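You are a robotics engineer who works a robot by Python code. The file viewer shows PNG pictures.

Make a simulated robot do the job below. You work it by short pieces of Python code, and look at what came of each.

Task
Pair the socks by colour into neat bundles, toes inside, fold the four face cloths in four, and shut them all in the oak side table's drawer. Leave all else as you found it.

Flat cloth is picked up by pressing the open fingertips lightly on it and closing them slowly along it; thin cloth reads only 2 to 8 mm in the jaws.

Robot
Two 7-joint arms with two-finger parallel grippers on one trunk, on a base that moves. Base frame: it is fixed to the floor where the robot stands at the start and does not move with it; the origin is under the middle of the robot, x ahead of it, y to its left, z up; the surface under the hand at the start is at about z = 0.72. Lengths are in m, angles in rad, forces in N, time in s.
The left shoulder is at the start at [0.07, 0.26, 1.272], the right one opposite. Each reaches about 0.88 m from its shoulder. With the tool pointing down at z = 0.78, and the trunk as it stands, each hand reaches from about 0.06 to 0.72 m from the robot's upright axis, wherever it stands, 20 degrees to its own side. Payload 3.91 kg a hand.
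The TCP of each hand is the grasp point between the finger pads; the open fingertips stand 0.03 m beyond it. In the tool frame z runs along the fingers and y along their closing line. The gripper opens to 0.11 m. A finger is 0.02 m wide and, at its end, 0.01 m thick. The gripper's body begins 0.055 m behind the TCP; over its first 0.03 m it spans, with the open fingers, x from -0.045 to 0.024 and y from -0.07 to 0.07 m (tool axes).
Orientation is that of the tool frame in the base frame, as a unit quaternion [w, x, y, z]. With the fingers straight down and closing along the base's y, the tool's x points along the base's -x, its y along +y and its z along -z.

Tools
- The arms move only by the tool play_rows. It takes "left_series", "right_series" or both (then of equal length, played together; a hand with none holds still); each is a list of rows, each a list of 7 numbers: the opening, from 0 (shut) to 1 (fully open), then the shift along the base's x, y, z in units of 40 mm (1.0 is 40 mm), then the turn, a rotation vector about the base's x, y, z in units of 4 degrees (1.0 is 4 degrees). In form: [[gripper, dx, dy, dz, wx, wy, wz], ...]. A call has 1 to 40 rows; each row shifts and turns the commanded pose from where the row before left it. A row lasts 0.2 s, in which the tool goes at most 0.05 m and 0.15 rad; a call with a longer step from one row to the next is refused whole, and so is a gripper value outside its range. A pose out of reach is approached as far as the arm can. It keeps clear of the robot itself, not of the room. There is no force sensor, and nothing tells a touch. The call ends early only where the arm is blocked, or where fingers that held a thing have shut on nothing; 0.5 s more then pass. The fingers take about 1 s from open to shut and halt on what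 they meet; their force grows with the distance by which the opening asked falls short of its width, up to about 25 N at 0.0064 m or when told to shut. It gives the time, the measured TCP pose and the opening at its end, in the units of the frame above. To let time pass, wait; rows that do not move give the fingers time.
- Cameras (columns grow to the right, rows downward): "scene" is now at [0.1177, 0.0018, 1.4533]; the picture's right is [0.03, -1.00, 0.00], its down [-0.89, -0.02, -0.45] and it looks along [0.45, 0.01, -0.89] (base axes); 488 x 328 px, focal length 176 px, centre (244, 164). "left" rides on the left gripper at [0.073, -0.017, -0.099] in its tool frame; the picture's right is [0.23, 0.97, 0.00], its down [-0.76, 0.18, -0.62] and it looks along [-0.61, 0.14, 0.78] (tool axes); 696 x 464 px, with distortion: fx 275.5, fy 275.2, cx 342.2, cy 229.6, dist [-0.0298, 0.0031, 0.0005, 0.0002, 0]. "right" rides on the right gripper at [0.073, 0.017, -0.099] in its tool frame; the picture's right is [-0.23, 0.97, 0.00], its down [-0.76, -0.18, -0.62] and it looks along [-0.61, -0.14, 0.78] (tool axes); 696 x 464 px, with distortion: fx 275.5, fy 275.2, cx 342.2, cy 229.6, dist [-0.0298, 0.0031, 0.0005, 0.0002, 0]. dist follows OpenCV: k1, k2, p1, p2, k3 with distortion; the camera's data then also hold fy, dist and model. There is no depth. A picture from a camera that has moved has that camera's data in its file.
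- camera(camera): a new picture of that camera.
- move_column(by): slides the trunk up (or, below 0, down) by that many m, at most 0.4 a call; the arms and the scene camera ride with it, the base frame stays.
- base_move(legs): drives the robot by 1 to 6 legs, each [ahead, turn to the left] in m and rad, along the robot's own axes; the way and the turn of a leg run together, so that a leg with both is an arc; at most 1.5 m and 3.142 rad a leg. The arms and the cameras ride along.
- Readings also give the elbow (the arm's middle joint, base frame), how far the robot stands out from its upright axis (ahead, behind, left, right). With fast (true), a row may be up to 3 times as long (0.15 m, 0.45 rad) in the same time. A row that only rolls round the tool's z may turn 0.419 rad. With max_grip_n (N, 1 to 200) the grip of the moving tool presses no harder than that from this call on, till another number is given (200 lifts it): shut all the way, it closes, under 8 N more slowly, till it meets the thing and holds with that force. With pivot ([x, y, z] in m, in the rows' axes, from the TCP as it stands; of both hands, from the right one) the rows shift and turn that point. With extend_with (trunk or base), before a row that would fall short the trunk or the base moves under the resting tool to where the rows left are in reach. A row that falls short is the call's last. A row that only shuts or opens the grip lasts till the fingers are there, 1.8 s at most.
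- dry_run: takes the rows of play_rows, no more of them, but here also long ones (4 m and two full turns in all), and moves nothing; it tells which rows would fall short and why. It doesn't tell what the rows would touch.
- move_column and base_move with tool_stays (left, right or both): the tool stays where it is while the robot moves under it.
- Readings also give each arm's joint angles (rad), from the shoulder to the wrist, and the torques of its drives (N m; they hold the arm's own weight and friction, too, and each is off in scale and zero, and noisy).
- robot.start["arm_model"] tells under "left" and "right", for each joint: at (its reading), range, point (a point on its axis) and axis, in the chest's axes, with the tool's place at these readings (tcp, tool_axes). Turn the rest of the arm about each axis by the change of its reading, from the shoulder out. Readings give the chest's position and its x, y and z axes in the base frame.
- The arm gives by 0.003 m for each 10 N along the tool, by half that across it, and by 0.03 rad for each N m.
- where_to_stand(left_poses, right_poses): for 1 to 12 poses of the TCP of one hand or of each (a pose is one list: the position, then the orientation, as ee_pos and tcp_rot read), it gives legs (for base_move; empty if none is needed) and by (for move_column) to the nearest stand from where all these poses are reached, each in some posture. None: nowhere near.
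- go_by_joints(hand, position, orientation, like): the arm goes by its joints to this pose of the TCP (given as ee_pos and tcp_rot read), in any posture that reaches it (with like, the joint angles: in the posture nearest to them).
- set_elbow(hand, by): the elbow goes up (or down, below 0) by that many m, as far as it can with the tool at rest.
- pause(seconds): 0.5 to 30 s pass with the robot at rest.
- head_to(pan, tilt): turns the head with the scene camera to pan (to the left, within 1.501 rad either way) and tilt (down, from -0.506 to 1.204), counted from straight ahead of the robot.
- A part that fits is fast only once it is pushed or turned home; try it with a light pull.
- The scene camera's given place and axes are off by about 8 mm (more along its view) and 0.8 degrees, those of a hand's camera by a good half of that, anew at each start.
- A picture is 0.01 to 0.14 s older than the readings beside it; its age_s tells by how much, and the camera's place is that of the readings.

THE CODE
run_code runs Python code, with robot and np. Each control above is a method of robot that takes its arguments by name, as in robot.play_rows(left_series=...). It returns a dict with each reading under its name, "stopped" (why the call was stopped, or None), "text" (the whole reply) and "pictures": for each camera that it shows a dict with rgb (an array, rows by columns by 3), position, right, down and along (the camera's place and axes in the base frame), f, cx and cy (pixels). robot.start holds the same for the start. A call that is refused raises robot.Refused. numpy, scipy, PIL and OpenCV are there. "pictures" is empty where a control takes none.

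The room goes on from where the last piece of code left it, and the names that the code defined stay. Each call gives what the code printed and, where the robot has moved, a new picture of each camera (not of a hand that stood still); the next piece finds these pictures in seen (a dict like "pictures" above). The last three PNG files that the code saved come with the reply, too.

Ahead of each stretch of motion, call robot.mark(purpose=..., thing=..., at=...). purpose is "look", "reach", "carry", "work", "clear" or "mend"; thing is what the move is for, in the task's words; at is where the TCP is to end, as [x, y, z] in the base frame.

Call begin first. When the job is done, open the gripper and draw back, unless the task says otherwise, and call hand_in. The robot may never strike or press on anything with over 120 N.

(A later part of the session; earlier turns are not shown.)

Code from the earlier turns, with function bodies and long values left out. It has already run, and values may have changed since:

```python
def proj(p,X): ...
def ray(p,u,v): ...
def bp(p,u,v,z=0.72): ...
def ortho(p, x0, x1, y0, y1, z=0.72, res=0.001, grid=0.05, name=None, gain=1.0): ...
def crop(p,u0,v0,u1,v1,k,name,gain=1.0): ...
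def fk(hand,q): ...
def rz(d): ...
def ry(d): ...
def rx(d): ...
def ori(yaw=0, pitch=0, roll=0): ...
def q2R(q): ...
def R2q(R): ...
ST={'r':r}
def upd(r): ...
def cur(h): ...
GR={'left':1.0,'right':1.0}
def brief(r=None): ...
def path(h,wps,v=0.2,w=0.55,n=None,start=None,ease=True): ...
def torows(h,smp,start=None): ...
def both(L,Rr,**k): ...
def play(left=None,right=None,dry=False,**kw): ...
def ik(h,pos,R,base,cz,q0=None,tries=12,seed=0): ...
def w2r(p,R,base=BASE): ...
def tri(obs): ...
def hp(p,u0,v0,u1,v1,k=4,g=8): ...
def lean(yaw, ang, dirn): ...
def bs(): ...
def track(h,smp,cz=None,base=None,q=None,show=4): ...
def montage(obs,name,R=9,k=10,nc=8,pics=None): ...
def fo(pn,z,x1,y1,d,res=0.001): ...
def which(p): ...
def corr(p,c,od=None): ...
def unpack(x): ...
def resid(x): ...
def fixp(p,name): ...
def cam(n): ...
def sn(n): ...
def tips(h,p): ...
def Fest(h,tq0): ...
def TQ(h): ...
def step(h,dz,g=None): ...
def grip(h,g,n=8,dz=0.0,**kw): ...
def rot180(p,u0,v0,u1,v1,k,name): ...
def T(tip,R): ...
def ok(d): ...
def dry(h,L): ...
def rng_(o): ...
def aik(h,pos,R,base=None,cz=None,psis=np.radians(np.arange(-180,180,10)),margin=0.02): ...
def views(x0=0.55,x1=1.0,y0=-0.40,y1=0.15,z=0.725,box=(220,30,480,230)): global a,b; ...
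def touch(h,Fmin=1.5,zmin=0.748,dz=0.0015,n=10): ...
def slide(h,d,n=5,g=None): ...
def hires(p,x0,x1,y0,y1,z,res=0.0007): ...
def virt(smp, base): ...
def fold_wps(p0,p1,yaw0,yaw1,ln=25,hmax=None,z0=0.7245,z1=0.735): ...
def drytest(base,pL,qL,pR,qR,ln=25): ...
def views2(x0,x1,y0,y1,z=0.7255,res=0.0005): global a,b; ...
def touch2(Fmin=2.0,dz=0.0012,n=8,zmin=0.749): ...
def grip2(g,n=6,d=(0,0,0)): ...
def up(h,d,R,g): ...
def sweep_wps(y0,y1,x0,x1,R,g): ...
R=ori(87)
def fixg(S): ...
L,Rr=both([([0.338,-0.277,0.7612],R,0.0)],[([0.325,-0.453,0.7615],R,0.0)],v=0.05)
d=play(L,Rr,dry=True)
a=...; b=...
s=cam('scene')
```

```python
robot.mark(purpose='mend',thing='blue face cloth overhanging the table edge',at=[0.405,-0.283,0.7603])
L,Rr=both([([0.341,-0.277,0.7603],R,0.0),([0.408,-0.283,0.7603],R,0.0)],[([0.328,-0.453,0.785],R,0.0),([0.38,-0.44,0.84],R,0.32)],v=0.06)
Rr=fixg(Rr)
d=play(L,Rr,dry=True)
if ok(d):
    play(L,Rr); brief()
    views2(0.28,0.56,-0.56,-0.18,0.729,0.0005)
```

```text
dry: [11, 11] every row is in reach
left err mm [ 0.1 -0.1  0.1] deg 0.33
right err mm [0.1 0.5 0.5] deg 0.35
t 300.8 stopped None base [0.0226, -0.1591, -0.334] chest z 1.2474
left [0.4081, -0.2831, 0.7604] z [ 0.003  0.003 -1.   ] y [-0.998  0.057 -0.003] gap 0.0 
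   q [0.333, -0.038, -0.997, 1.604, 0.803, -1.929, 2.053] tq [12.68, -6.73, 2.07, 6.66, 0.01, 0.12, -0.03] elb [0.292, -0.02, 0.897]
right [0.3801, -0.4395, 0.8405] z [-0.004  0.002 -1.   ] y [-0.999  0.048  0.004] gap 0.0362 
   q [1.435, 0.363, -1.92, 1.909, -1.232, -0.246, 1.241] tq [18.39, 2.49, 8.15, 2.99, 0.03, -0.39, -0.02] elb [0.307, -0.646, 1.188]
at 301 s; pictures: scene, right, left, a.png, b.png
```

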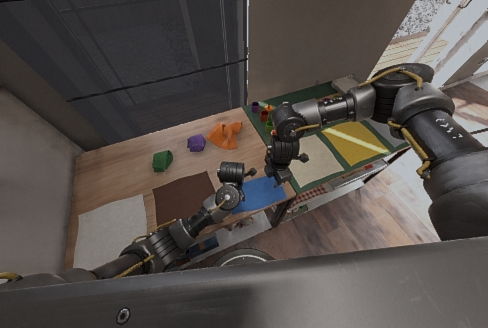

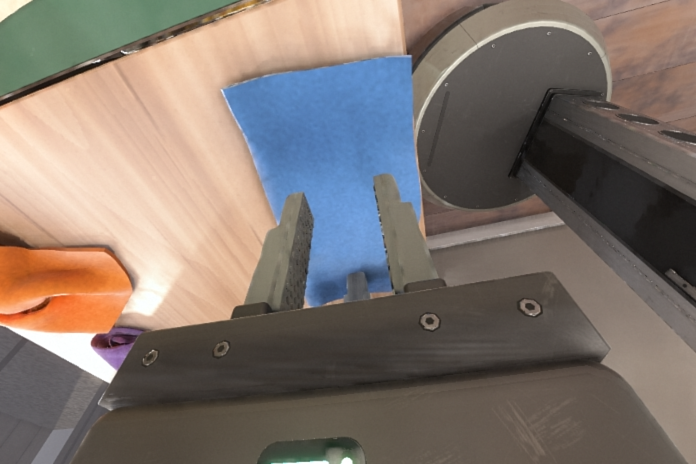

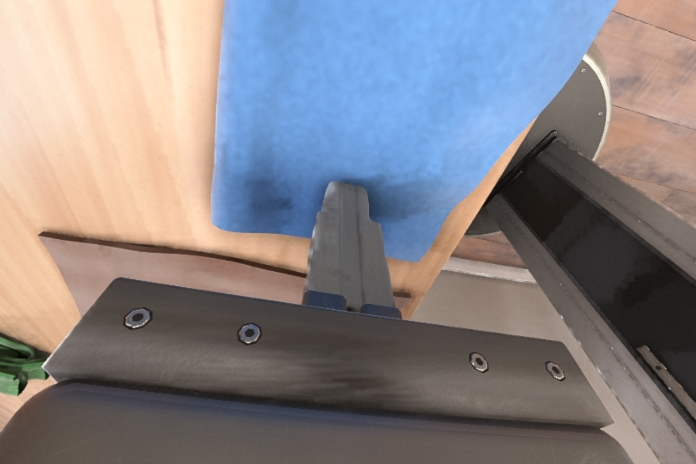

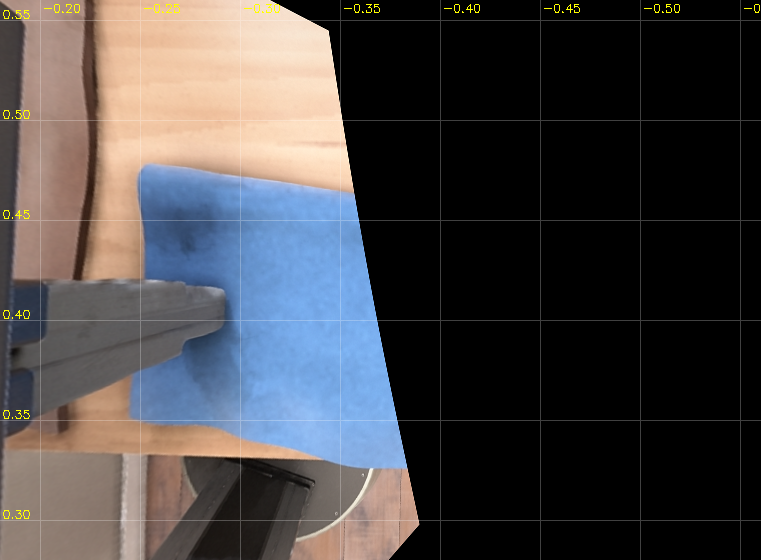

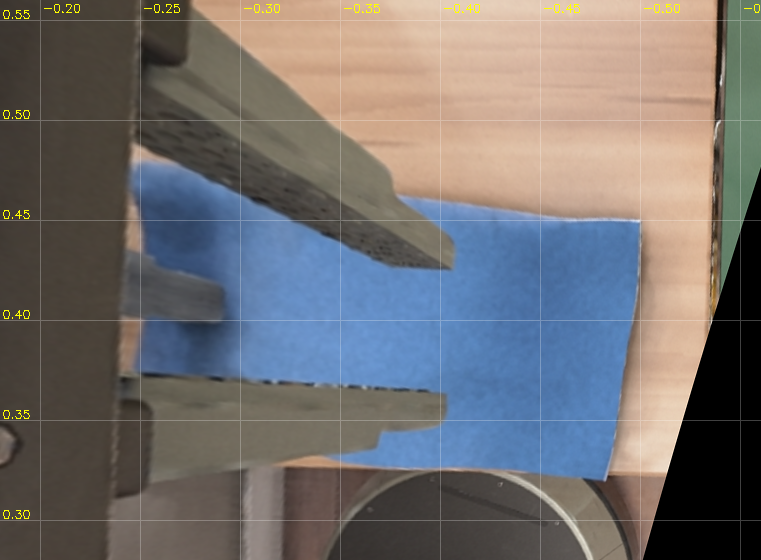

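```python
def center_fold_samples(h,p,yaw,dirx=-1,g=0.32):
    x,y=p
    R=ori(yaw)
    w=[(np.array([x,y,0.83]),R,g),(np.array([x,y,0.753]),R,g)]
    if dirx<0:
        w+=[(np.array([x+0.07,y,0.885]),R,g),(T([x-0.02,y,0.80],lean(yaw,20,0)),lean(yaw,20,0),g),(T([x-0.11,y,0.735],lean(yaw,35,0)),lean(yaw,35,0),g)]
    else:
        w+=[(np.array([x-0.05,y,0.885]),R,g),(np.array([x-0.18,y,0.885]),lean(yaw,15,0),g),(np.array([x-0.18,y,0.84]),lean(yaw,15,0),g),(np.array([x+0.02,y,0.76]),R,g)]
    return w
for name,pL,pR,bases in (('brown',(0.478,0.013),(0.470,-0.185),[(0.0226,-0.159,8,1.35),(0.0226,-0.159,15,1.35)]),('white',(0.483,0.297),(0.475,0.103),[(0.0226,-0.159,25,1.33),(0.0226,-0.159,32,1.3),(0.0226,-0.159,38,1.3),(0.02,-0.08,25,1.33)])):
    for base in bases:
        for dirx in (-1,1):
            s_=[]
            for h,p in (('left',pL),('right',pR)):
                s_.append([len([1 for ps,q,E in aik(h,a_,b_,(base[0],base[1],np.radians(base[2])),base[3]) if abs(ps)<=100 and E[1]<0.29]) for a_,b_,_ in center_fold_samples(h,p,88,dirx)])
            print(name,base,dirx,s_)
print({k:v for k,v in ST['r'].items() if 'stand' in k or 'out' in k})
```

```text
brown (0.0226, -0.159, 8, 1.35) -1 [[9, 10, 8, 12, 17], [10, 12, 8, 3, 9]]
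brown (0.0226, -0.159, 8, 1.35) 1 [[9, 10, 5, 13, 3, 10], [10, 12, 2, 13, 10, 12]]
brown (0.0226, -0.159, 15, 1.35) -1 [[8, 8, 7, 12, 16], [10, 12, 8, 4, 9]]
brown (0.0226, -0.159, 15, 1.35) 1 [[8, 8, 7, 13, 6, 9], [10, 12, 2, 15, 11, 13]]
white (0.0226, -0.159, 25, 1.33) -1 [[14, 7, 1, 7, 10], [10, 4, 5, 9, 3]]
white (0.0226, -0.159, 25, 1.33) 1 [[14, 7, 5, 7, 6, 3], [10, 4, 7, 5, 5, 3]]
white (0.0226, -0.159, 32, 1.3) -1 [[17, 3, 0, 5, 9], [7, 10, 8, 6, 2]]
white (0.0226, -0.159, 32, 1.3) 1 [[17, 3, 5, 6, 7, 1], [7, 10, 2, 0, 5, 10]]
white (0.0226, -0.159, 38, 1.3) -1 [[0, 0, 0, 6, 9], [8, 12, 7, 7, 3]]
white (0.0226, -0.159, 38, 1.3) 1 [[0, 0, 5, 6, 7, 0], [8, 12, 2, 0, 4, 12]]
white (0.02, -0.08, 25, 1.33) -1 [[2, 10, 1, 4, 8], [7, 11, 8, 5, 3]]
white (0.02, -0.08, 25, 1.33) 1 [[2, 10, 5, 6, 6, 6], [7, 11, 5, 0, 8, 11]]
{"left joints allow a turn about the tool's z of": [2.094, -1.047], "right joints allow a turn about the tool's z of": [1.745, -4.363], 'stands out': [0.5, 0.28, 0.33, 0.44]}
at 301 s; pictures: none, as the robot has not moved
```

```python
robot.mark(purpose='reach',thing='brown face cloth',at=[0.478,0.013,0.83])
upd(robot.move_column(by=0.10))
upd(robot.base_move(legs=[[0,0.52]])); brief()
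views2(0.30,0.66,-0.28,0.10,0.724,0.0005)
```

```text
t 304.7 stopped None base [0.0242, -0.1584, 0.199] chest z 1.3475
left [0.418, -0.0703, 0.8605] z [ 0.001  0.006 -1.   ] y [-0.888 -0.459 -0.004] gap 0.0 
   q [0.335, -0.037, -1.0, 1.604, 0.812, -1.929, 2.049] tq [12.88, -7.11, 2.04, 6.23, -0.01, -0.02, 0.0] elb [0.185, 0.098, 0.997]
right [0.4738, -0.2193, 0.94] z [-0.004  0.    -1.   ] y [-0.885 -0.465  0.004] gap 0.0362 
   q [1.438, 0.36, -1.925, 1.908, -1.227, -0.244, 1.241] tq [17.44, 1.91, 8.2, 3.06, 0.1, -0.33, -0.08] elb [0.515, -0.433, 1.289]
at 305 s; pictures: scene, right, left, a.png, b.png
```

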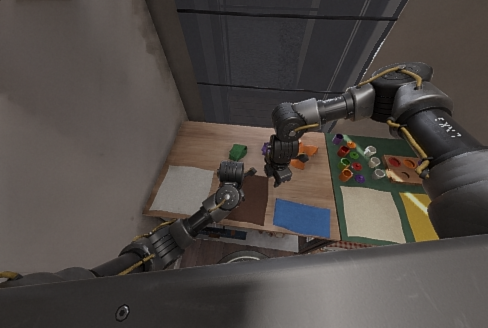

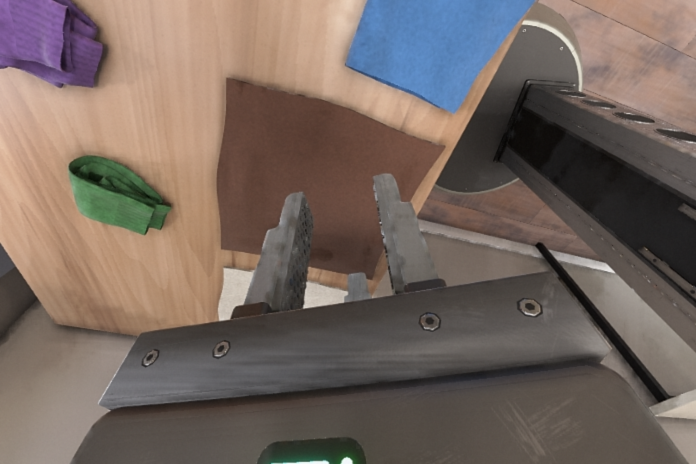

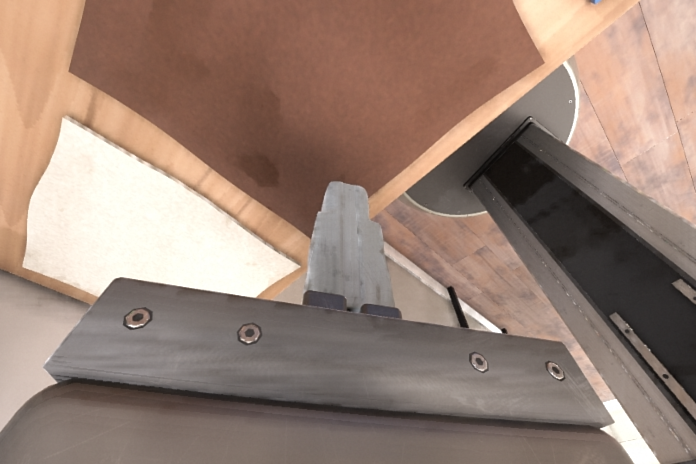

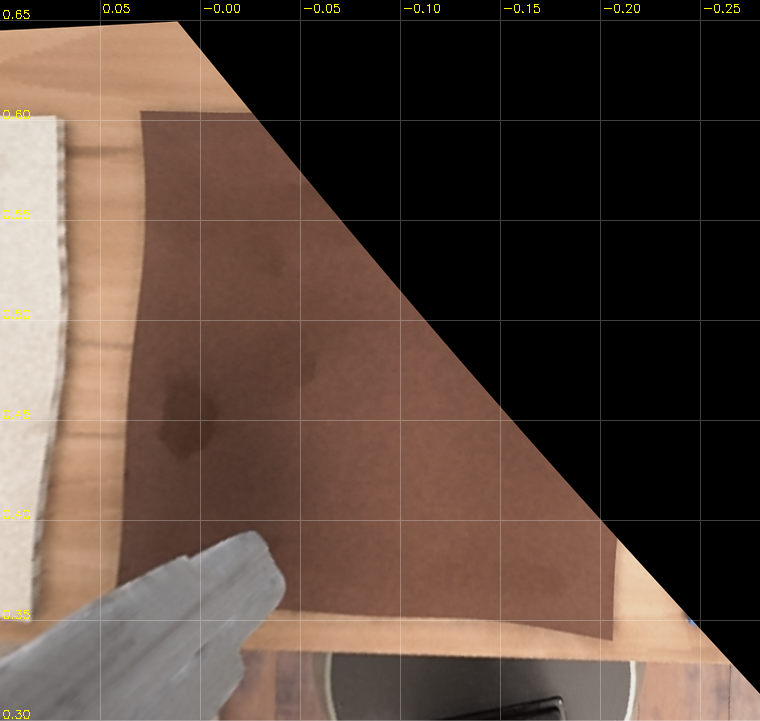

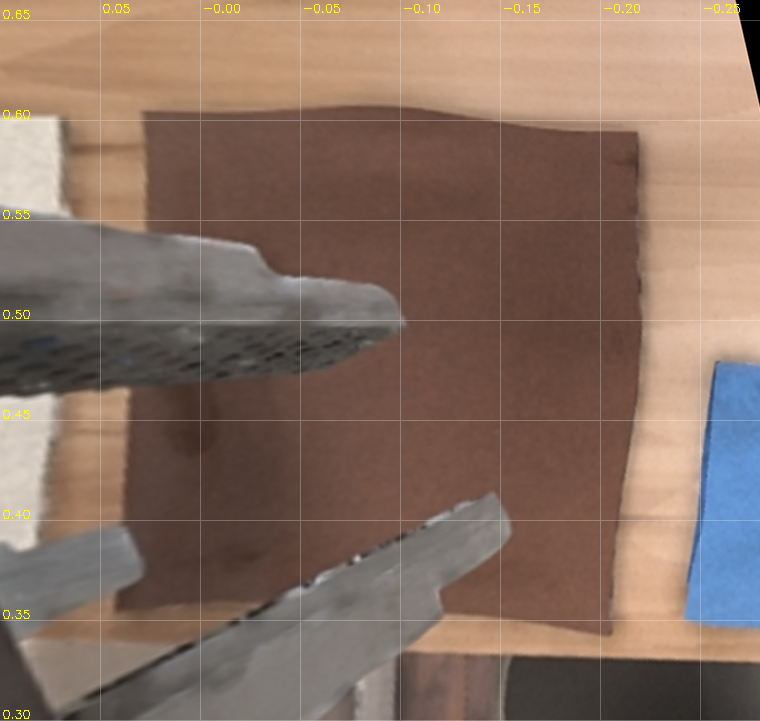

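```python
R=ori(87.5)
robot.mark(purpose='reach',thing='brown face cloth',at=[0.4805,0.005,0.753])
L,Rr=both([([0.477,0.001,0.80],R,0.31),([0.4805,0.005,0.758],R,0.31)],[([0.471,-0.189,0.81],R,0.31),([0.4705,-0.187,0.758],R,0.31)],v=0.16)
L=[(p,Q,0.31 if i>0 else 0.2) for i,(p,Q,g) in enumerate(L)]
d=play(L,Rr,dry=True)
if ok(d):
    play(L,Rr); tq=touch2(2.0,dz=0.0015); brief()
```

```text
dry: [8, 8] every row is in reach
left err mm [-0.8  0.1  0.1] deg 0.3
right err mm [-0.3  0.5  0.4] deg 0.27
[[0.7565, -0.4, 0.7564, 1.7], [0.7555, 0.1, 0.7552, 1.4], [0.7543, 2.1, 0.7544, 2.7]]
t 309.6 stopped None base [0.0241, -0.1584, 0.197] chest z 1.3474
left [0.4804, 0.0053, 0.7543] z [ 0.001 -0.001 -1.   ] y [-0.999  0.048 -0.001] gap 0.034 
   q [0.283, -0.147, -0.422, 1.182, 0.168, -1.496, 1.606] tq [13.49, -6.28, -0.06, 6.25, -0.04, 0.19, -0.05] elb [0.181, 0.069, 0.998]
right [0.4701, -0.1865, 0.7544] z [ 0.004 -0.002 -1.   ] y [-0.999  0.045 -0.004] gap 0.0332 
   q [1.063, 0.194, -1.986, 1.325, -0.955, -0.368, 1.367] tq [16.64, 0.15, 6.48, 2.85, 0.03, -0.34, -0.08] elb [0.468, -0.381, 1.154]
at 310 s; pictures: scene, right, left
```

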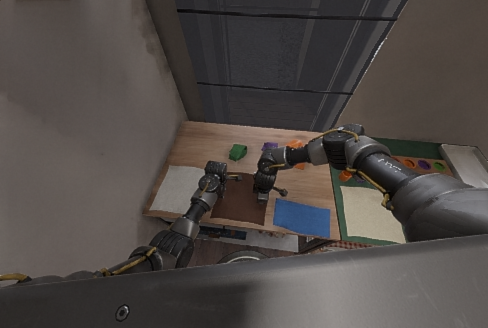

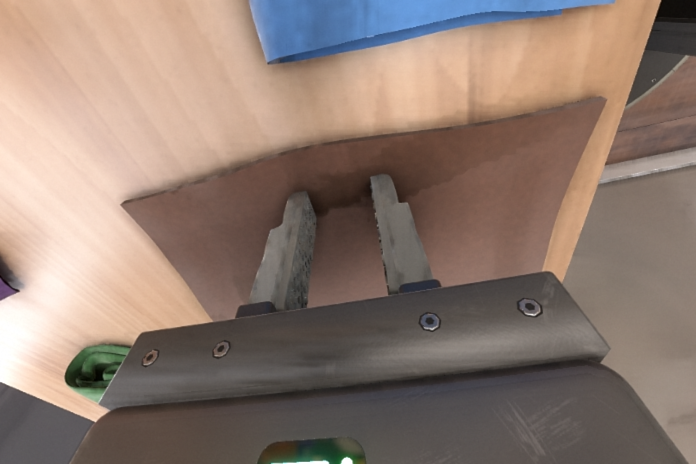

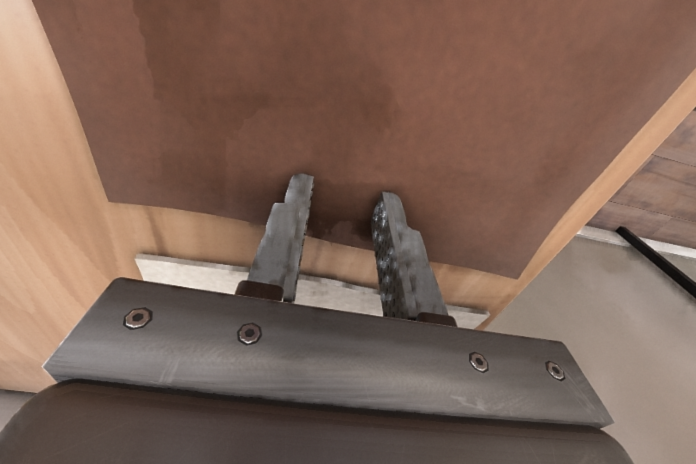

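```python
robot.mark(purpose='work',thing='brown face cloth: pinch its middle line',at=[0.4805,0.005,0.754])
grip2(0,n=7); brief()
```

```text
t 317.1 stopped None base [0.0241, -0.1584, 0.197] chest z 1.3474
left [0.4808, 0.0054, 0.7544] z [-0.002 -0.004 -1.   ] y [-0.999  0.048  0.001] gap 0.0054 
   q [0.284, -0.148, -0.419, 1.178, 0.166, -1.499, 1.604] tq [13.18, -6.13, 0.26, 6.25, -0.01, 0.03, -0.06] elb [0.182, 0.069, 0.998]
right [0.4697, -0.1863, 0.7544] z [ 0.004 -0.002 -1.   ] y [-0.999  0.045 -0.004] gap 0.0057 
   q [1.063, 0.194, -1.986, 1.326, -0.955, -0.37, 1.367] tq [16.4, 0.96, 6.33, 3.06, -0.09, -0.29, -0.05] elb [0.467, -0.381, 1.153]
at 317 s; pictures: scene, right, left
```

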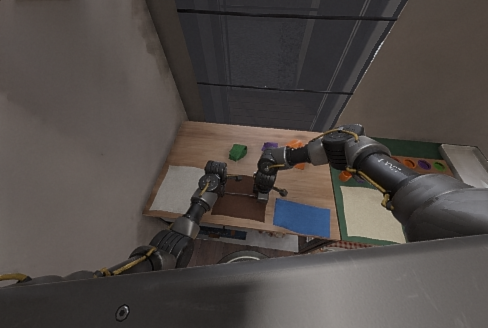

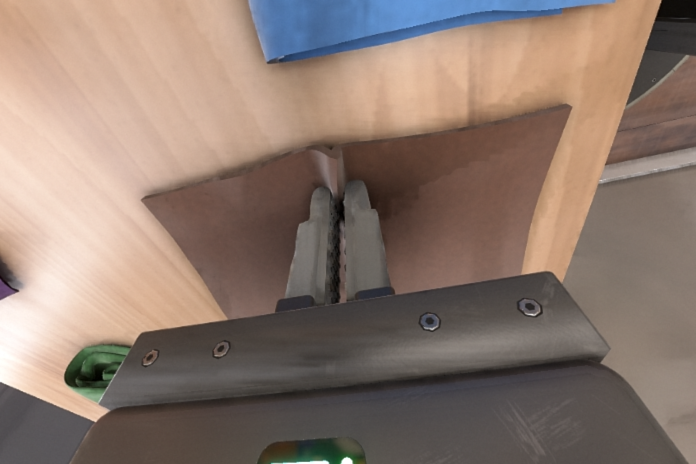

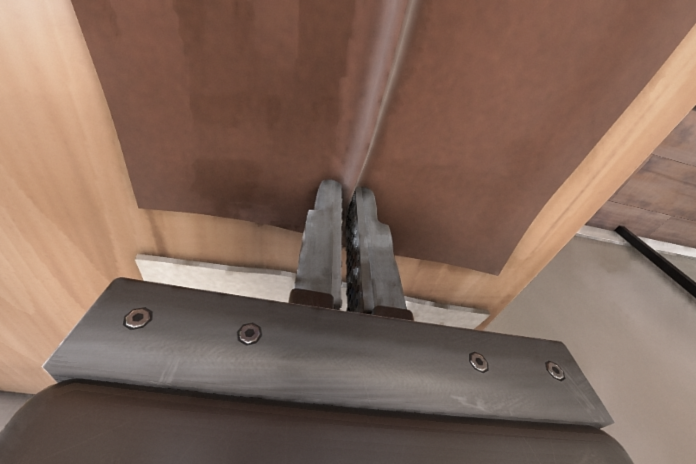

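```python
robot.mark(purpose='work',thing='brown face cloth: first fold',at=[0.54,0.005,0.885])
R=ori(87.5); R1=lean(87.5,8,-2.5)
L,Rr=both([([0.487,0.0052,0.82],R,0),([0.535,0.0035,0.888],R1,0)],[([0.477,-0.1875,0.82],R,0),([0.525,-0.1905,0.888],R1,0)],v=0.12)
d=play(L,Rr,dry=True)
if ok(d):
    play(L,Rr); brief()
    s=cam('scene'); crop(s,190,130,330,250,7,'c.png',1.8)
```

```text
dry: [8, 8] every row is in reach
left err mm [-0.6 -0.5 -0.8] deg 0.12
right err mm [ 0.8  0.3 -0.5] deg 0.24
t 319.2 stopped None base [0.0241, -0.1584, 0.197] chest z 1.3485
left [0.5344, 0.003, 0.8872] z [ 0.14  -0.004 -0.99 ] y [-0.989  0.042 -0.14 ] gap 0.0054 
   q [0.386, -0.126, -0.487, 1.473, 0.213, -1.742, 1.627] tq [15.96, -5.12, 0.92, 7.38, 0.13, 0.2, 0.02] elb [0.215, 0.082, 1.013]
right [0.5258, -0.1902, 0.8875] z [ 0.137 -0.005 -0.991] y [-0.99   0.046 -0.137] gap 0.0057 
   q [1.307, 0.279, -1.894, 1.628, -1.189, -0.41, 1.58] tq [19.18, 2.33, 8.01, 2.91, -0.24, -0.51, -0.04] elb [0.506, -0.405, 1.242]
at 319 s; pictures: scene, right, left, c.png
```

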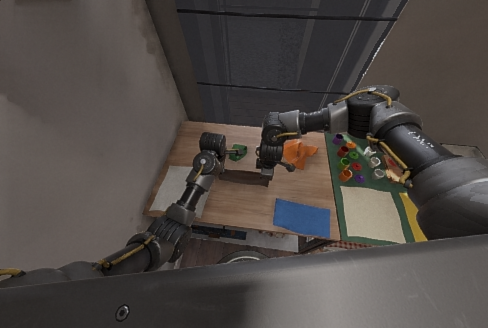

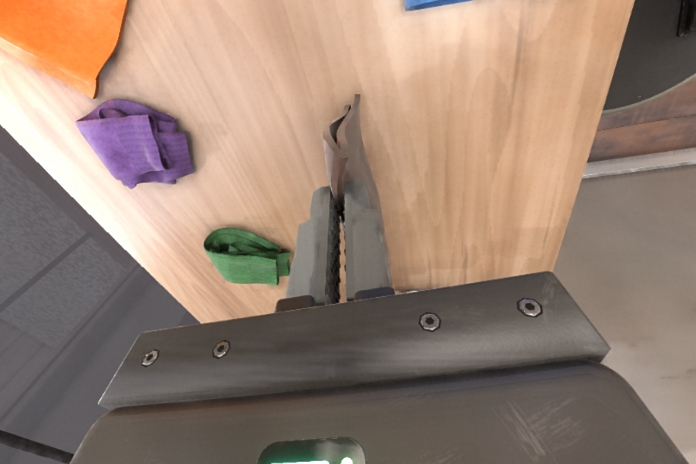

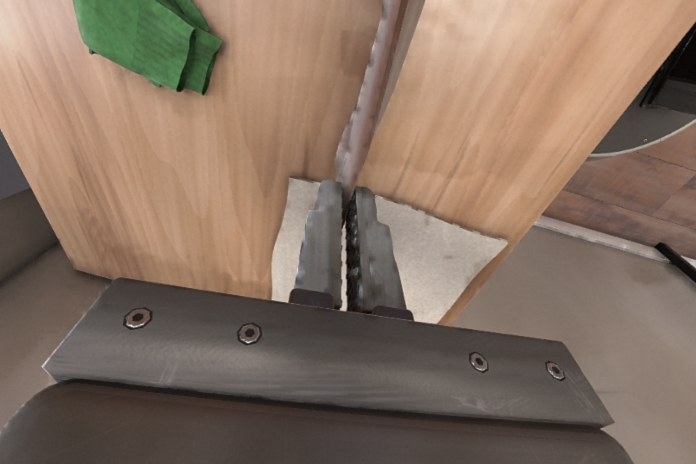

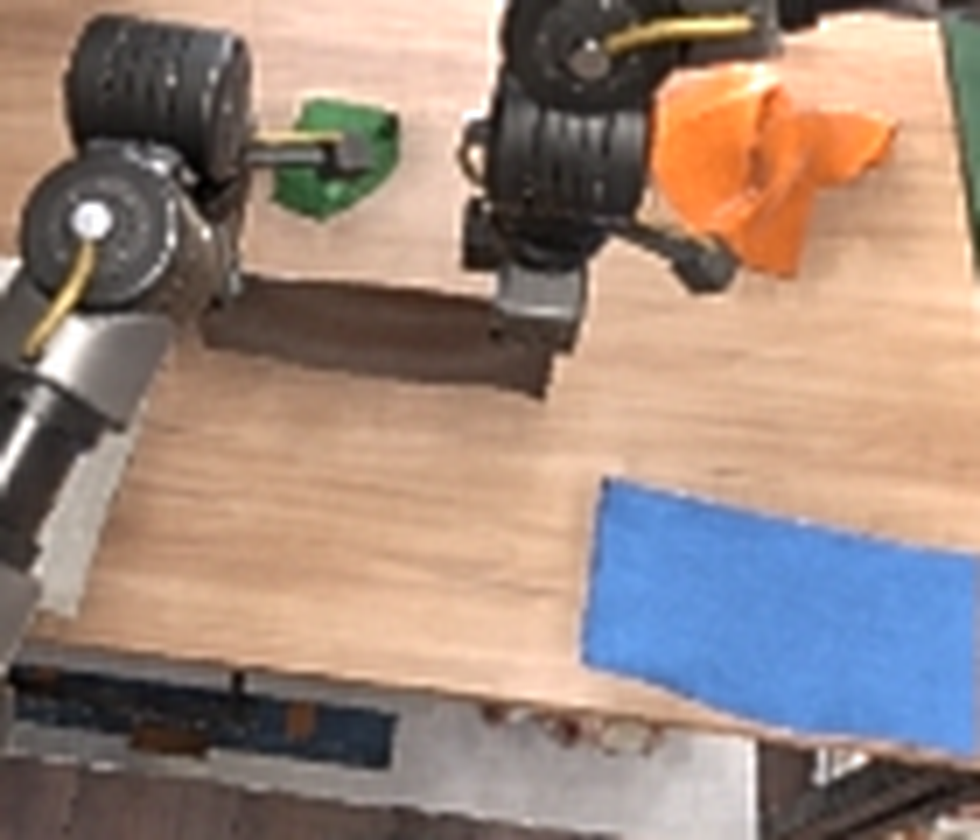

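```python
def lay_wps(p0,u,run,yaw,ztop,hang=0.11,ln0=8,ln1=35,zend=0.0165,g=0):
    # p0: xy of the fingertips now, u: unit way of laying, run: length of the way
    u=np.array(u,float); u/=np.linalg.norm(u); az=np.degrees(np.arctan2(-u[1],-u[0])); out=[]
    for s_,hh in ((0.14,1.0),(0.42,0.72),(0.72,0.34),(1.0,0.0)):
        R=lean(yaw,ln0+(ln1-ln0)*s_,az); xy=np.array(p0[:2])+u*run*s_
        out.append((T([xy[0],xy[1],ztop+zend+(hang-zend)*hh],R),R,g))
    return out
def tip(h):
    p,R=cur(h); return p+R[:,2]*0.03
u=[-np.cos(np.radians(-2.5)),-np.sin(np.radians(-2.5))]
robot.mark(purpose='work',thing='brown face cloth: first fold',at=[0.355,0.01,0.762])
L,Rr=both(lay_wps(tip('left'),u,0.165,87.5,0.7205),lay_wps(tip('right'),u,0.165,87.5,0.7205),v=0.12)
d=play(L,Rr,dry=True)
if ok(d):
    play(L,Rr); brief()
    s=cam('scene'); crop(s,190,130,330,250,7,'c.png',1.8)
```

```text
dry: [11, 11] every row is in reach
left err mm [ 0.1  0.5 -0.2] deg 0.05
right err mm [ 0.7 -0.3 -0.9] deg 0.58
t 321.9 stopped None base [0.0242, -0.1584, 0.197] chest z 1.3474
left [0.3567, 0.0113, 0.7614] z [ 0.573 -0.024 -0.819] y [-0.819  0.035 -0.573] gap 0.0054 
   q [-0.031, 0.337, -1.052, 1.749, 0.56, -0.946, 1.901] tq [5.47, 0.46, 2.64, 6.49, 0.55, 0.37, -0.03] elb [0.024, 0.209, 0.981]
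right [0.3486, -0.1827, 0.7607] z [ 0.566 -0.023 -0.824] y [-0.824  0.031 -0.566] gap 0.0057 
   q [0.955, -0.29, -2.557, 1.592, -1.454, -1.018, 2.67] tq [11.17, -2.88, 4.57, 4.2, -0.93, -0.12, -0.1] elb [0.389, -0.224, 1.12]
at 322 s; pictures: scene, right, left, c.png
```

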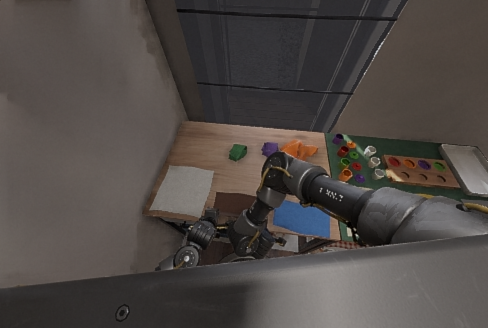

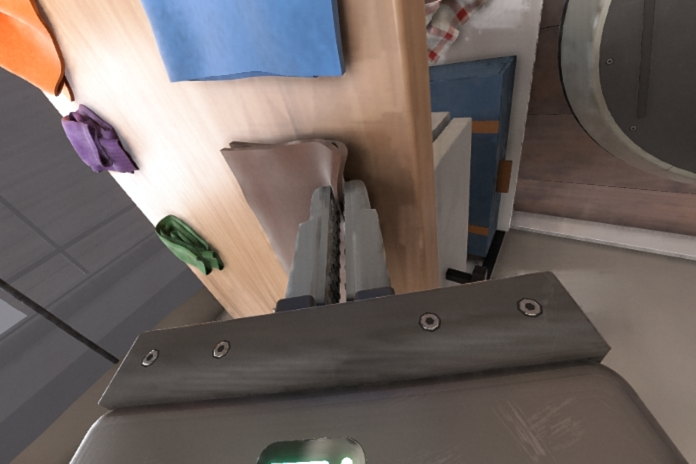

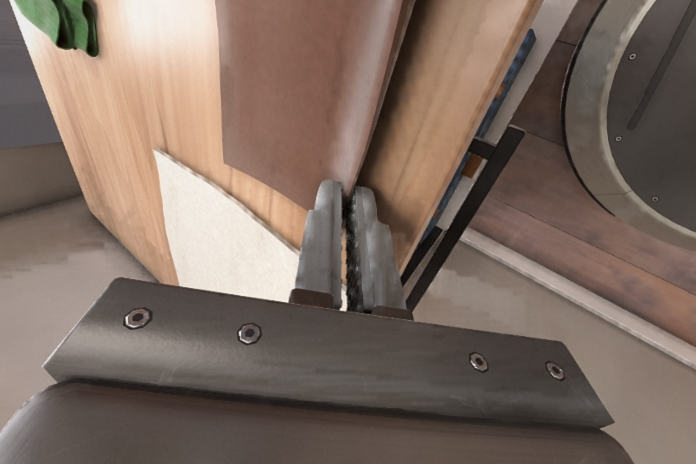

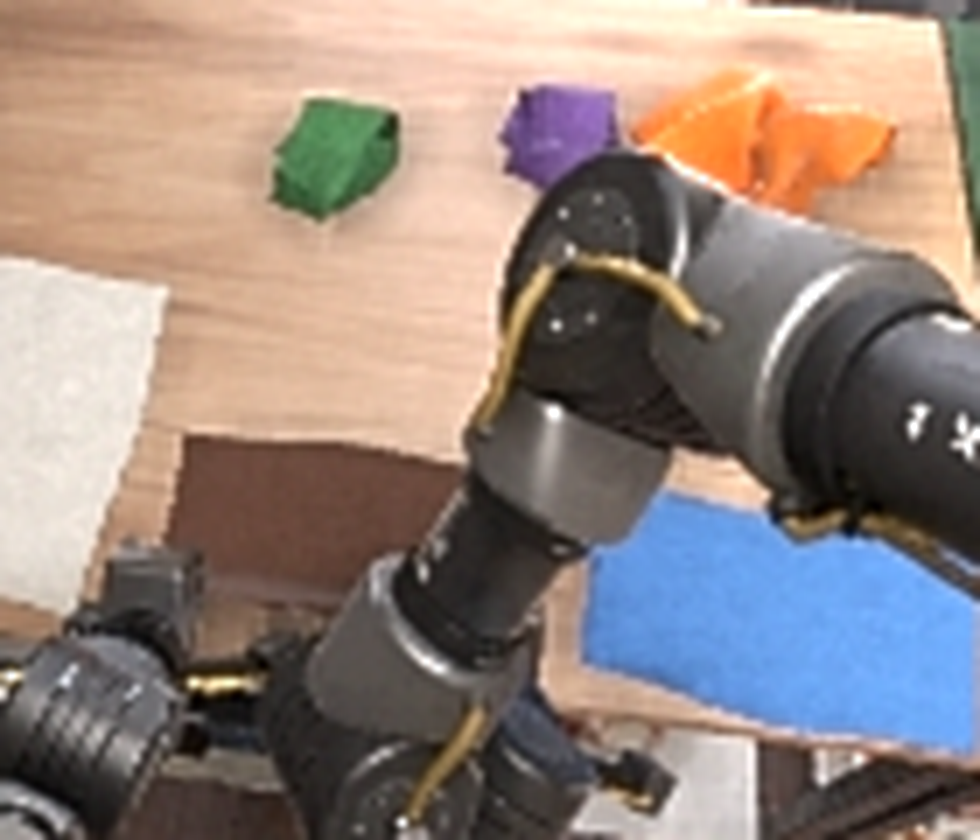

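```python
DR={'l1':cam('left'),'r1':cam('right')}
robot.mark(purpose='clear',thing='brown face cloth',at=[0.35,0.011,0.84])
grip2(0.2,n=2,d=(0,0,0.002))
def back(h,d1=0.03,dz=0.085,dx=0.0,R2=None,g=0.31):
    p,R=cur(h); q=p-R[:,2]*d1
    return [(q,R,GR[h]),(q+np.array([dx,0,dz]),R2 if R2 is not None else R,g)]
L,Rr=both(back('left',dx=0.04,dz=0.06,R2=lean(87.5,15,0)),back('right',dx=0.05,dz=0.06,R2=lean(87.5,15,0)),v=0.12)
d=play(L,Rr,dry=True)
if ok(d):
    play(L,Rr); brief()
    views2(0.28,0.56,-0.28,0.10,0.729,0.0005)
```

```text
dry: [6, 6] right hand would fall short: row 1, 2 (row 1: joint 3, 5 at its end (1 is at the shoulder); short by 0.012 m and 0.0 rad; another posture of the arm reaches the last pose; with extend_with the robot looks for a place from which the rows are in reach)
at 323 s; pictures: scene, right, left
```

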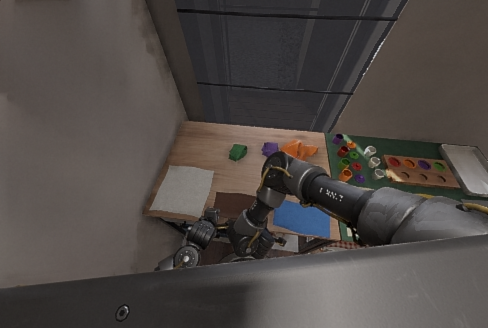

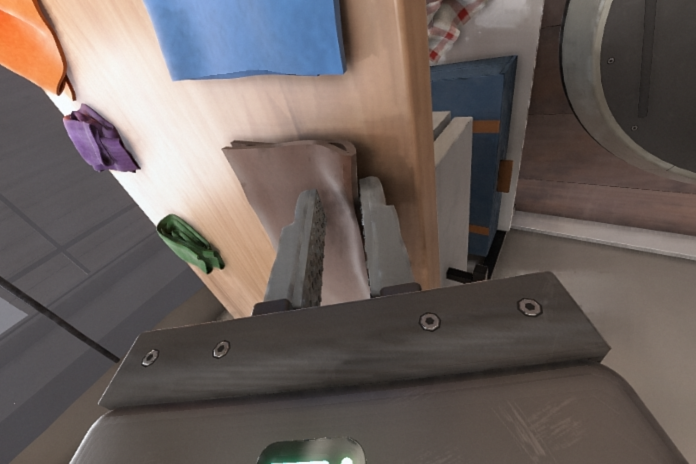

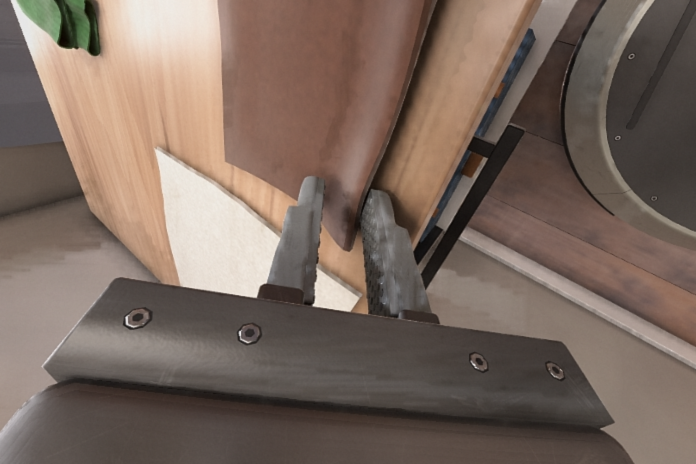

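```python
def back2(h,yaw=87.5,az=-2.5,l1=24,l2=5,dx2=0.02,dz2=0.10,dy2=0.0,g=0.31):
    t=tip(h); a_=np.array([np.cos(np.radians(az)),np.sin(np.radians(az)),0]); R1=lean(yaw,l1,az); R2=lean(yaw,l2,az)
    return [(T(t-a_*0.016+[0,0,0.026],R1),R1,GR[h]),(T(t+a_*dx2+[0,dy2,dz2],R2),R2,g)]
L,Rr=both(back2('left'),back2('right'),v=0.12)
d=play(L,Rr,dry=True)
if ok(d):
    play(L,Rr); brief()
    views2(0.28,0.56,-0.28,0.10,0.729,0.0005)
```

```text
dry: [7, 7] every row is in reach
left err mm [ 0.4 -0.6  0.1] deg 0.27
right err mm [-0.5 -0.2  1.5] deg 0.31
t 324.9 stopped None base [0.0241, -0.1584, 0.197] chest z 1.3474
left [0.3907, 0.0098, 0.8688] z [ 0.083 -0.003 -0.997] y [-0.996  0.041 -0.083] gap 0.0329 
   q [0.119, 0.077, -0.679, 1.897, 0.328, -1.88, 1.698] tq [10.16, -3.63, 1.56, 6.65, 0.05, 0.19, -0.08] elb [0.105, 0.133, 0.974]
right [0.3823, -0.184, 0.8687] z [ 0.089 -0.009 -0.996] y [-0.995  0.043 -0.089] gap 0.0346 
   q [1.339, 0.089, -2.176, 1.965, -1.117, -0.52, 2.098] tq [15.65, -0.02, 6.61, 3.41, -0.18, -0.43, 0.01] elb [0.501, -0.3369, 1.243]
at 325 s; pictures: scene, right, left, a.png, b.png
```

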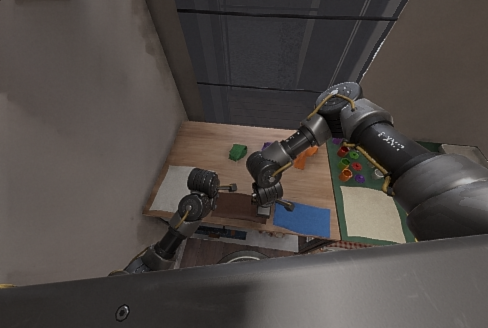

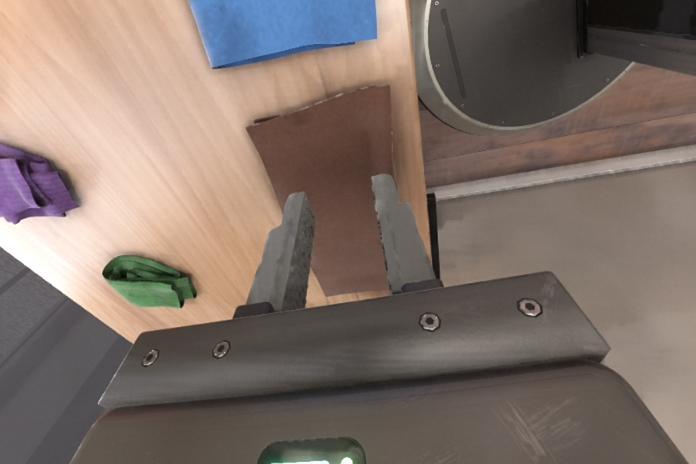

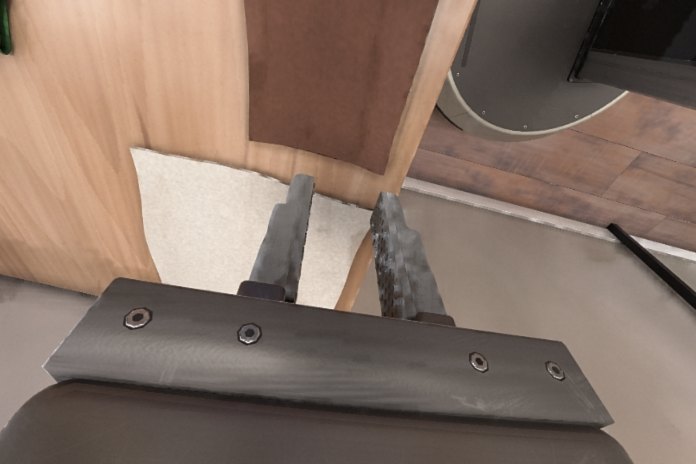

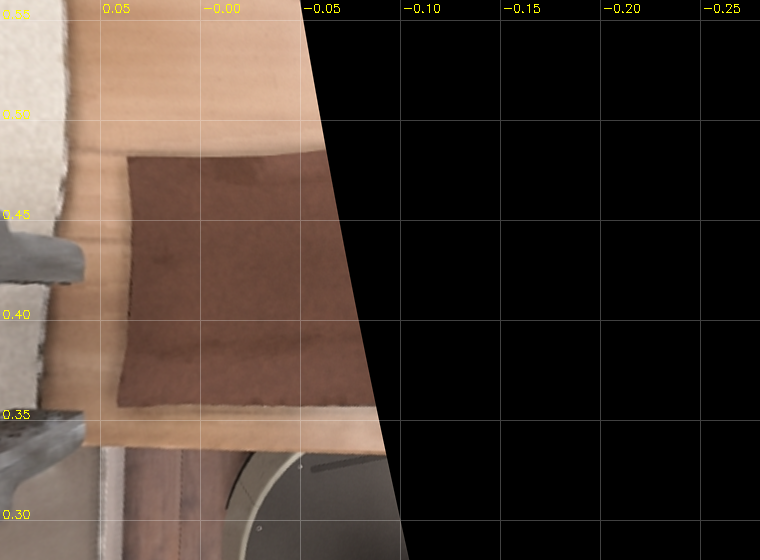

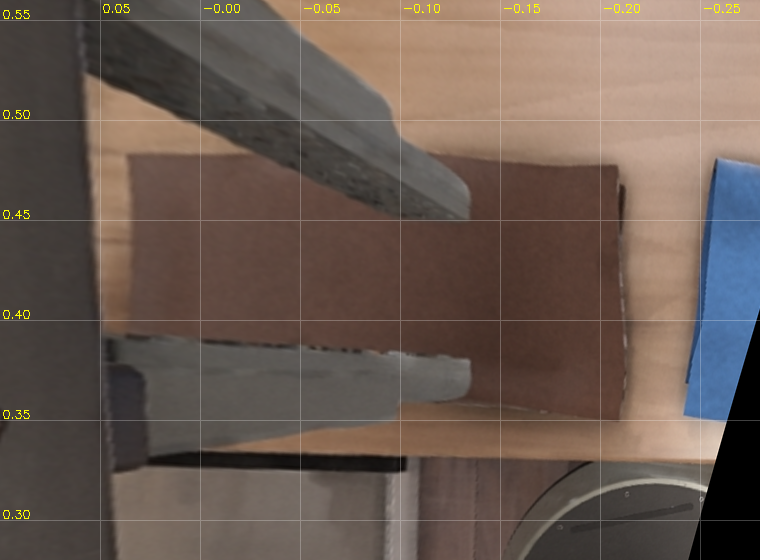

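```python
DR.update({'l2':a,'r2':b})
robot.mark(purpose='reach',thing='white face cloth',at=[0.483,0.285,0.80])
upd(robot.base_move(legs=[[0,0.27]])); brief()
views2(0.30,0.66,0.0,0.40,0.724,0.0005)
```

```text
t 326.4 stopped None base [0.0169, -0.1544, 0.46] chest z 1.3474
left [0.3344, 0.1003, 0.8685] z [ 0.083  0.021 -0.996] y [-0.971 -0.221 -0.086] gap 0.0329 
   q [0.119, 0.077, -0.681, 1.894, 0.328, -1.876, 1.7] tq [10.07, -3.15, 1.12, 6.93, -0.04, 0.02, 0.0] elb [0.026, 0.1451, 0.974]
right [0.3765, -0.0887, 0.8683] z [ 0.089  0.016 -0.996] y [-0.972 -0.219 -0.09 ] gap 0.0346 
   q [1.339, 0.087, -2.176, 1.963, -1.119, -0.522, 2.1] tq [16.04, 1.01, 7.15, 4.12, 0.05, -0.45, -0.1] elb [0.531, -0.204, 1.243]
at 326 s; pictures: scene, right, left, a.png, b.png
```

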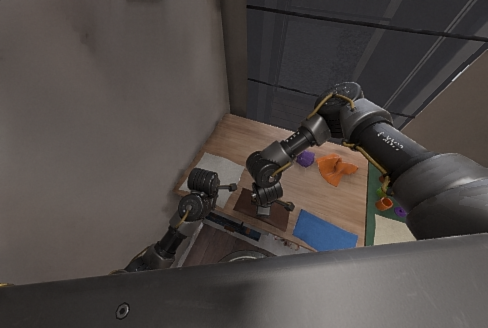

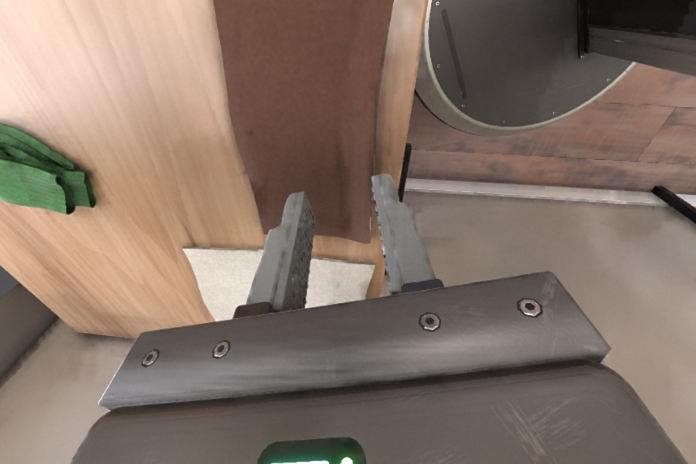

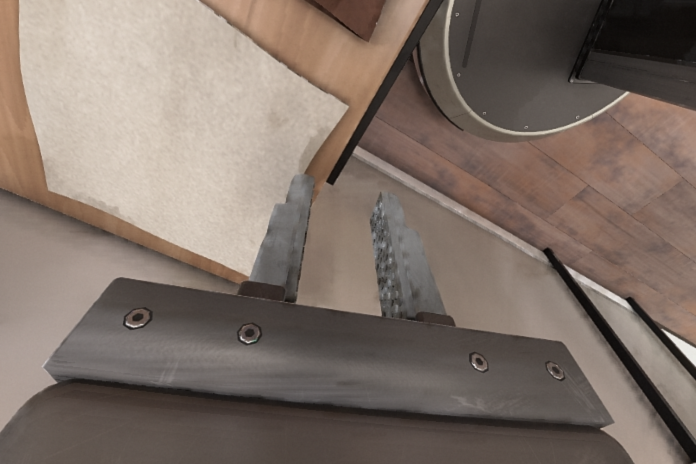

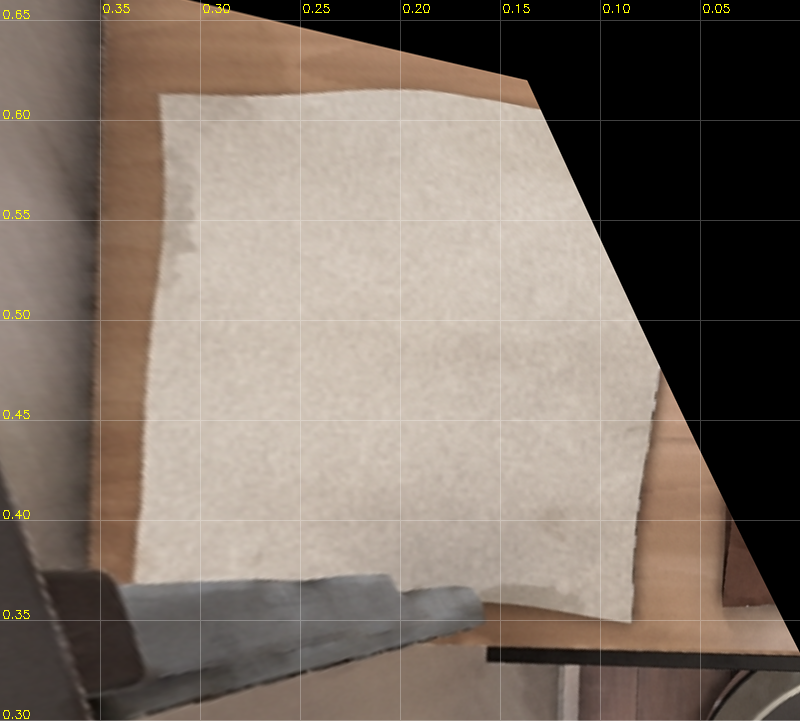

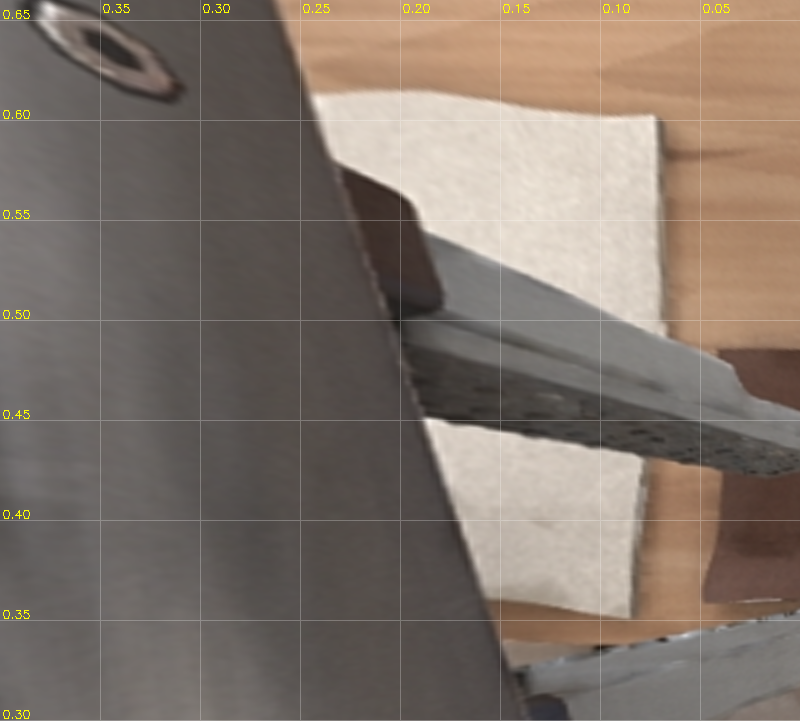

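```python
DR.update({'l3':a,'r3':b})
def tiltL(R,ang=4): return rx(ang)@R
print(tiltL(ori(87.5))[:,2])
def whole(h,p,tilt=0,yaw=87.5,ln1=25,run=0.165,dx=0.055,dy=0.0):
    tl=lambda R: tiltL(R,tilt)
    R=tl(ori(yaw)); R1=tl(lean(yaw,8,-2.5)); x,y=p
    w=[(T([x-0.01,y-0.005,0.78],R),R,0.31),(T([x,y,0.724],R),R,0.31),(T([x+0.007,y+dy*0.2,0.79],R),R,0.31),(T([x+dx+0.003,y+dy,0.8575],R1),R1,0.31)]
    for p_,R_,g in lay_wps([x+dx+0.003,y+dy],u,run,yaw,0.7205,ln1=ln1):
        t_=p_+R_[:,2]*0.03; w.append((T(t_,tl(R_)),tl(R_),0.31))
    return w
wl=whole('left',(0.489,0.285),4,dy=-0.005); wr=whole('right',(0.480,0.103),0,dy=-0.005)
L,Rr=both(wl,wr,v=0.2)
d=play(L,Rr,dry=True); print(d.keys())
q=track('left',L,show=3)
```

```text
[ 0.          0.06975647 -0.99756405]
dry: [20, 20] right hand would fall short: row 8, 9, 18 (row 8: the arm would meet the robot's body; short by 0.005 m and 0.0 rad; no clear posture reaches the last pose from here; it does with the base -0.1 m ahead and 0.0 to the left and the trunk moved by -0.3; it does with the tool turned by [0.471, -0.017, 0.227] rad about the base axes; with extend_with the robot looks for a place from which the rows are in reach)
dict_keys(['stopped', 'text', 'right hand would fall short', 'pictures'])
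0 [0.345 0.114 0.868] [ 0.15  0.05 -0.64  1.84  0.32 -1.87  1.65] [0.04 0.15 0.98]
3 [0.422 0.216 0.855] [ 0.34 -0.04 -0.34  1.48  0.23 -1.77  1.32] [0.11 0.16 1.  ]
6 [0.474 0.275 0.818] [ 0.54 -0.07 -0.22  1.02  0.12 -1.54  1.19] [0.18 0.18 1.04]
9 [0.492 0.283 0.781] [ 0.65 -0.09 -0.2   0.7   0.08 -1.34  1.2 ] [0.21 0.19 1.07]
12 [0.543 0.278 0.887] [ 0.68 -0.11 -0.18  0.98  0.09 -1.53  1.18] [0.22 0.18 1.07]
15 [0.459 0.282 0.826] [ 0.35 -0.08 -0.04  1.34  0.02 -1.4   1.1 ] [0.12 0.15 1.  ]
18 [0.378 0.285 0.77 ] [ 0.11 -0.14  0.23  1.48 -0.19 -1.19  1.  ] [0.05 0.1  0.98]
19 [0.369 0.286 0.764] [ 0.09 -0.15  0.27  1.48 -0.23 -1.16  0.99] [0.04 0.1  0.98]
at 326 s; pictures: scene
```

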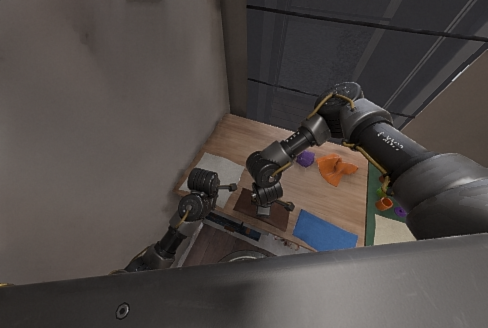

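```python
def vdry(wl,wr,base,v=0.25):
    # hands ride with the base; the waypoints are meant for the new stand
    L,Rr=both(virt(wl,base),virt(wr,base),v=v)
    t=robot.dry_run(left_series=torows('left',L),right_series=torows('right',Rr))['text']
    print(base,len(L),t[:330])
for base in [(0.017,-0.154,26.4,1.30),(0.017,-0.154,26.4,1.26),(0.017,-0.154,33,1.347),(0.017,-0.154,33,1.30),(0.017,-0.154,38,1.28),(0.017,-0.09,26.4,1.347),(0.0,-0.09,30,1.32)]:
    vdry(wl,wr,base)
```

```text
(0.017, -0.154, 26.4, 1.3) 20 right hand would fall short: row 18, 19, 20 (row 18: the arm would meet the robot's body; short by 0.007 m and 0.017 rad; no clear posture reaches the last pose from here; it does with the base -0.1 m ahead and 0.0 to the left and the trunk moved by -0.15; with extend_with the robot looks for a place from which the rows are in r
(0.017, -0.154, 26.4, 1.26) 21 right hand would fall short: row 20 (row 20: the arm would meet the robot's body; short by 0.022 m and 0.035 rad; no clear posture reaches the last pose from here; it does with the base -0.1 m ahead and 0.0 to the left and the trunk moved by -0.3; with extend_with the robot looks for a place from which the rows are in reach)
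(0.017, -0.154, 33, 1.347) 20 left hand would fall short: row 9 (row 9: the arm is stretched; short by 0.018 m and 0.0 rad; another posture of the arm reaches the last pose; with extend_with the robot looks for a place from which the rows are in reach)
right hand would fall short: row 20 (row 20: the arm would meet the robot's body; short by 0.007 m and 0.01
(0.017, -0.154, 33, 1.3) 20 every row is in reach
(0.017, -0.154, 38, 1.28) 21 every row is in reach
(0.017, -0.09, 26.4, 1.347) 18 every row is in reach
(0.0, -0.09, 30, 1.32) 19 every row is in reach
at 326 s; pictures: scene
```

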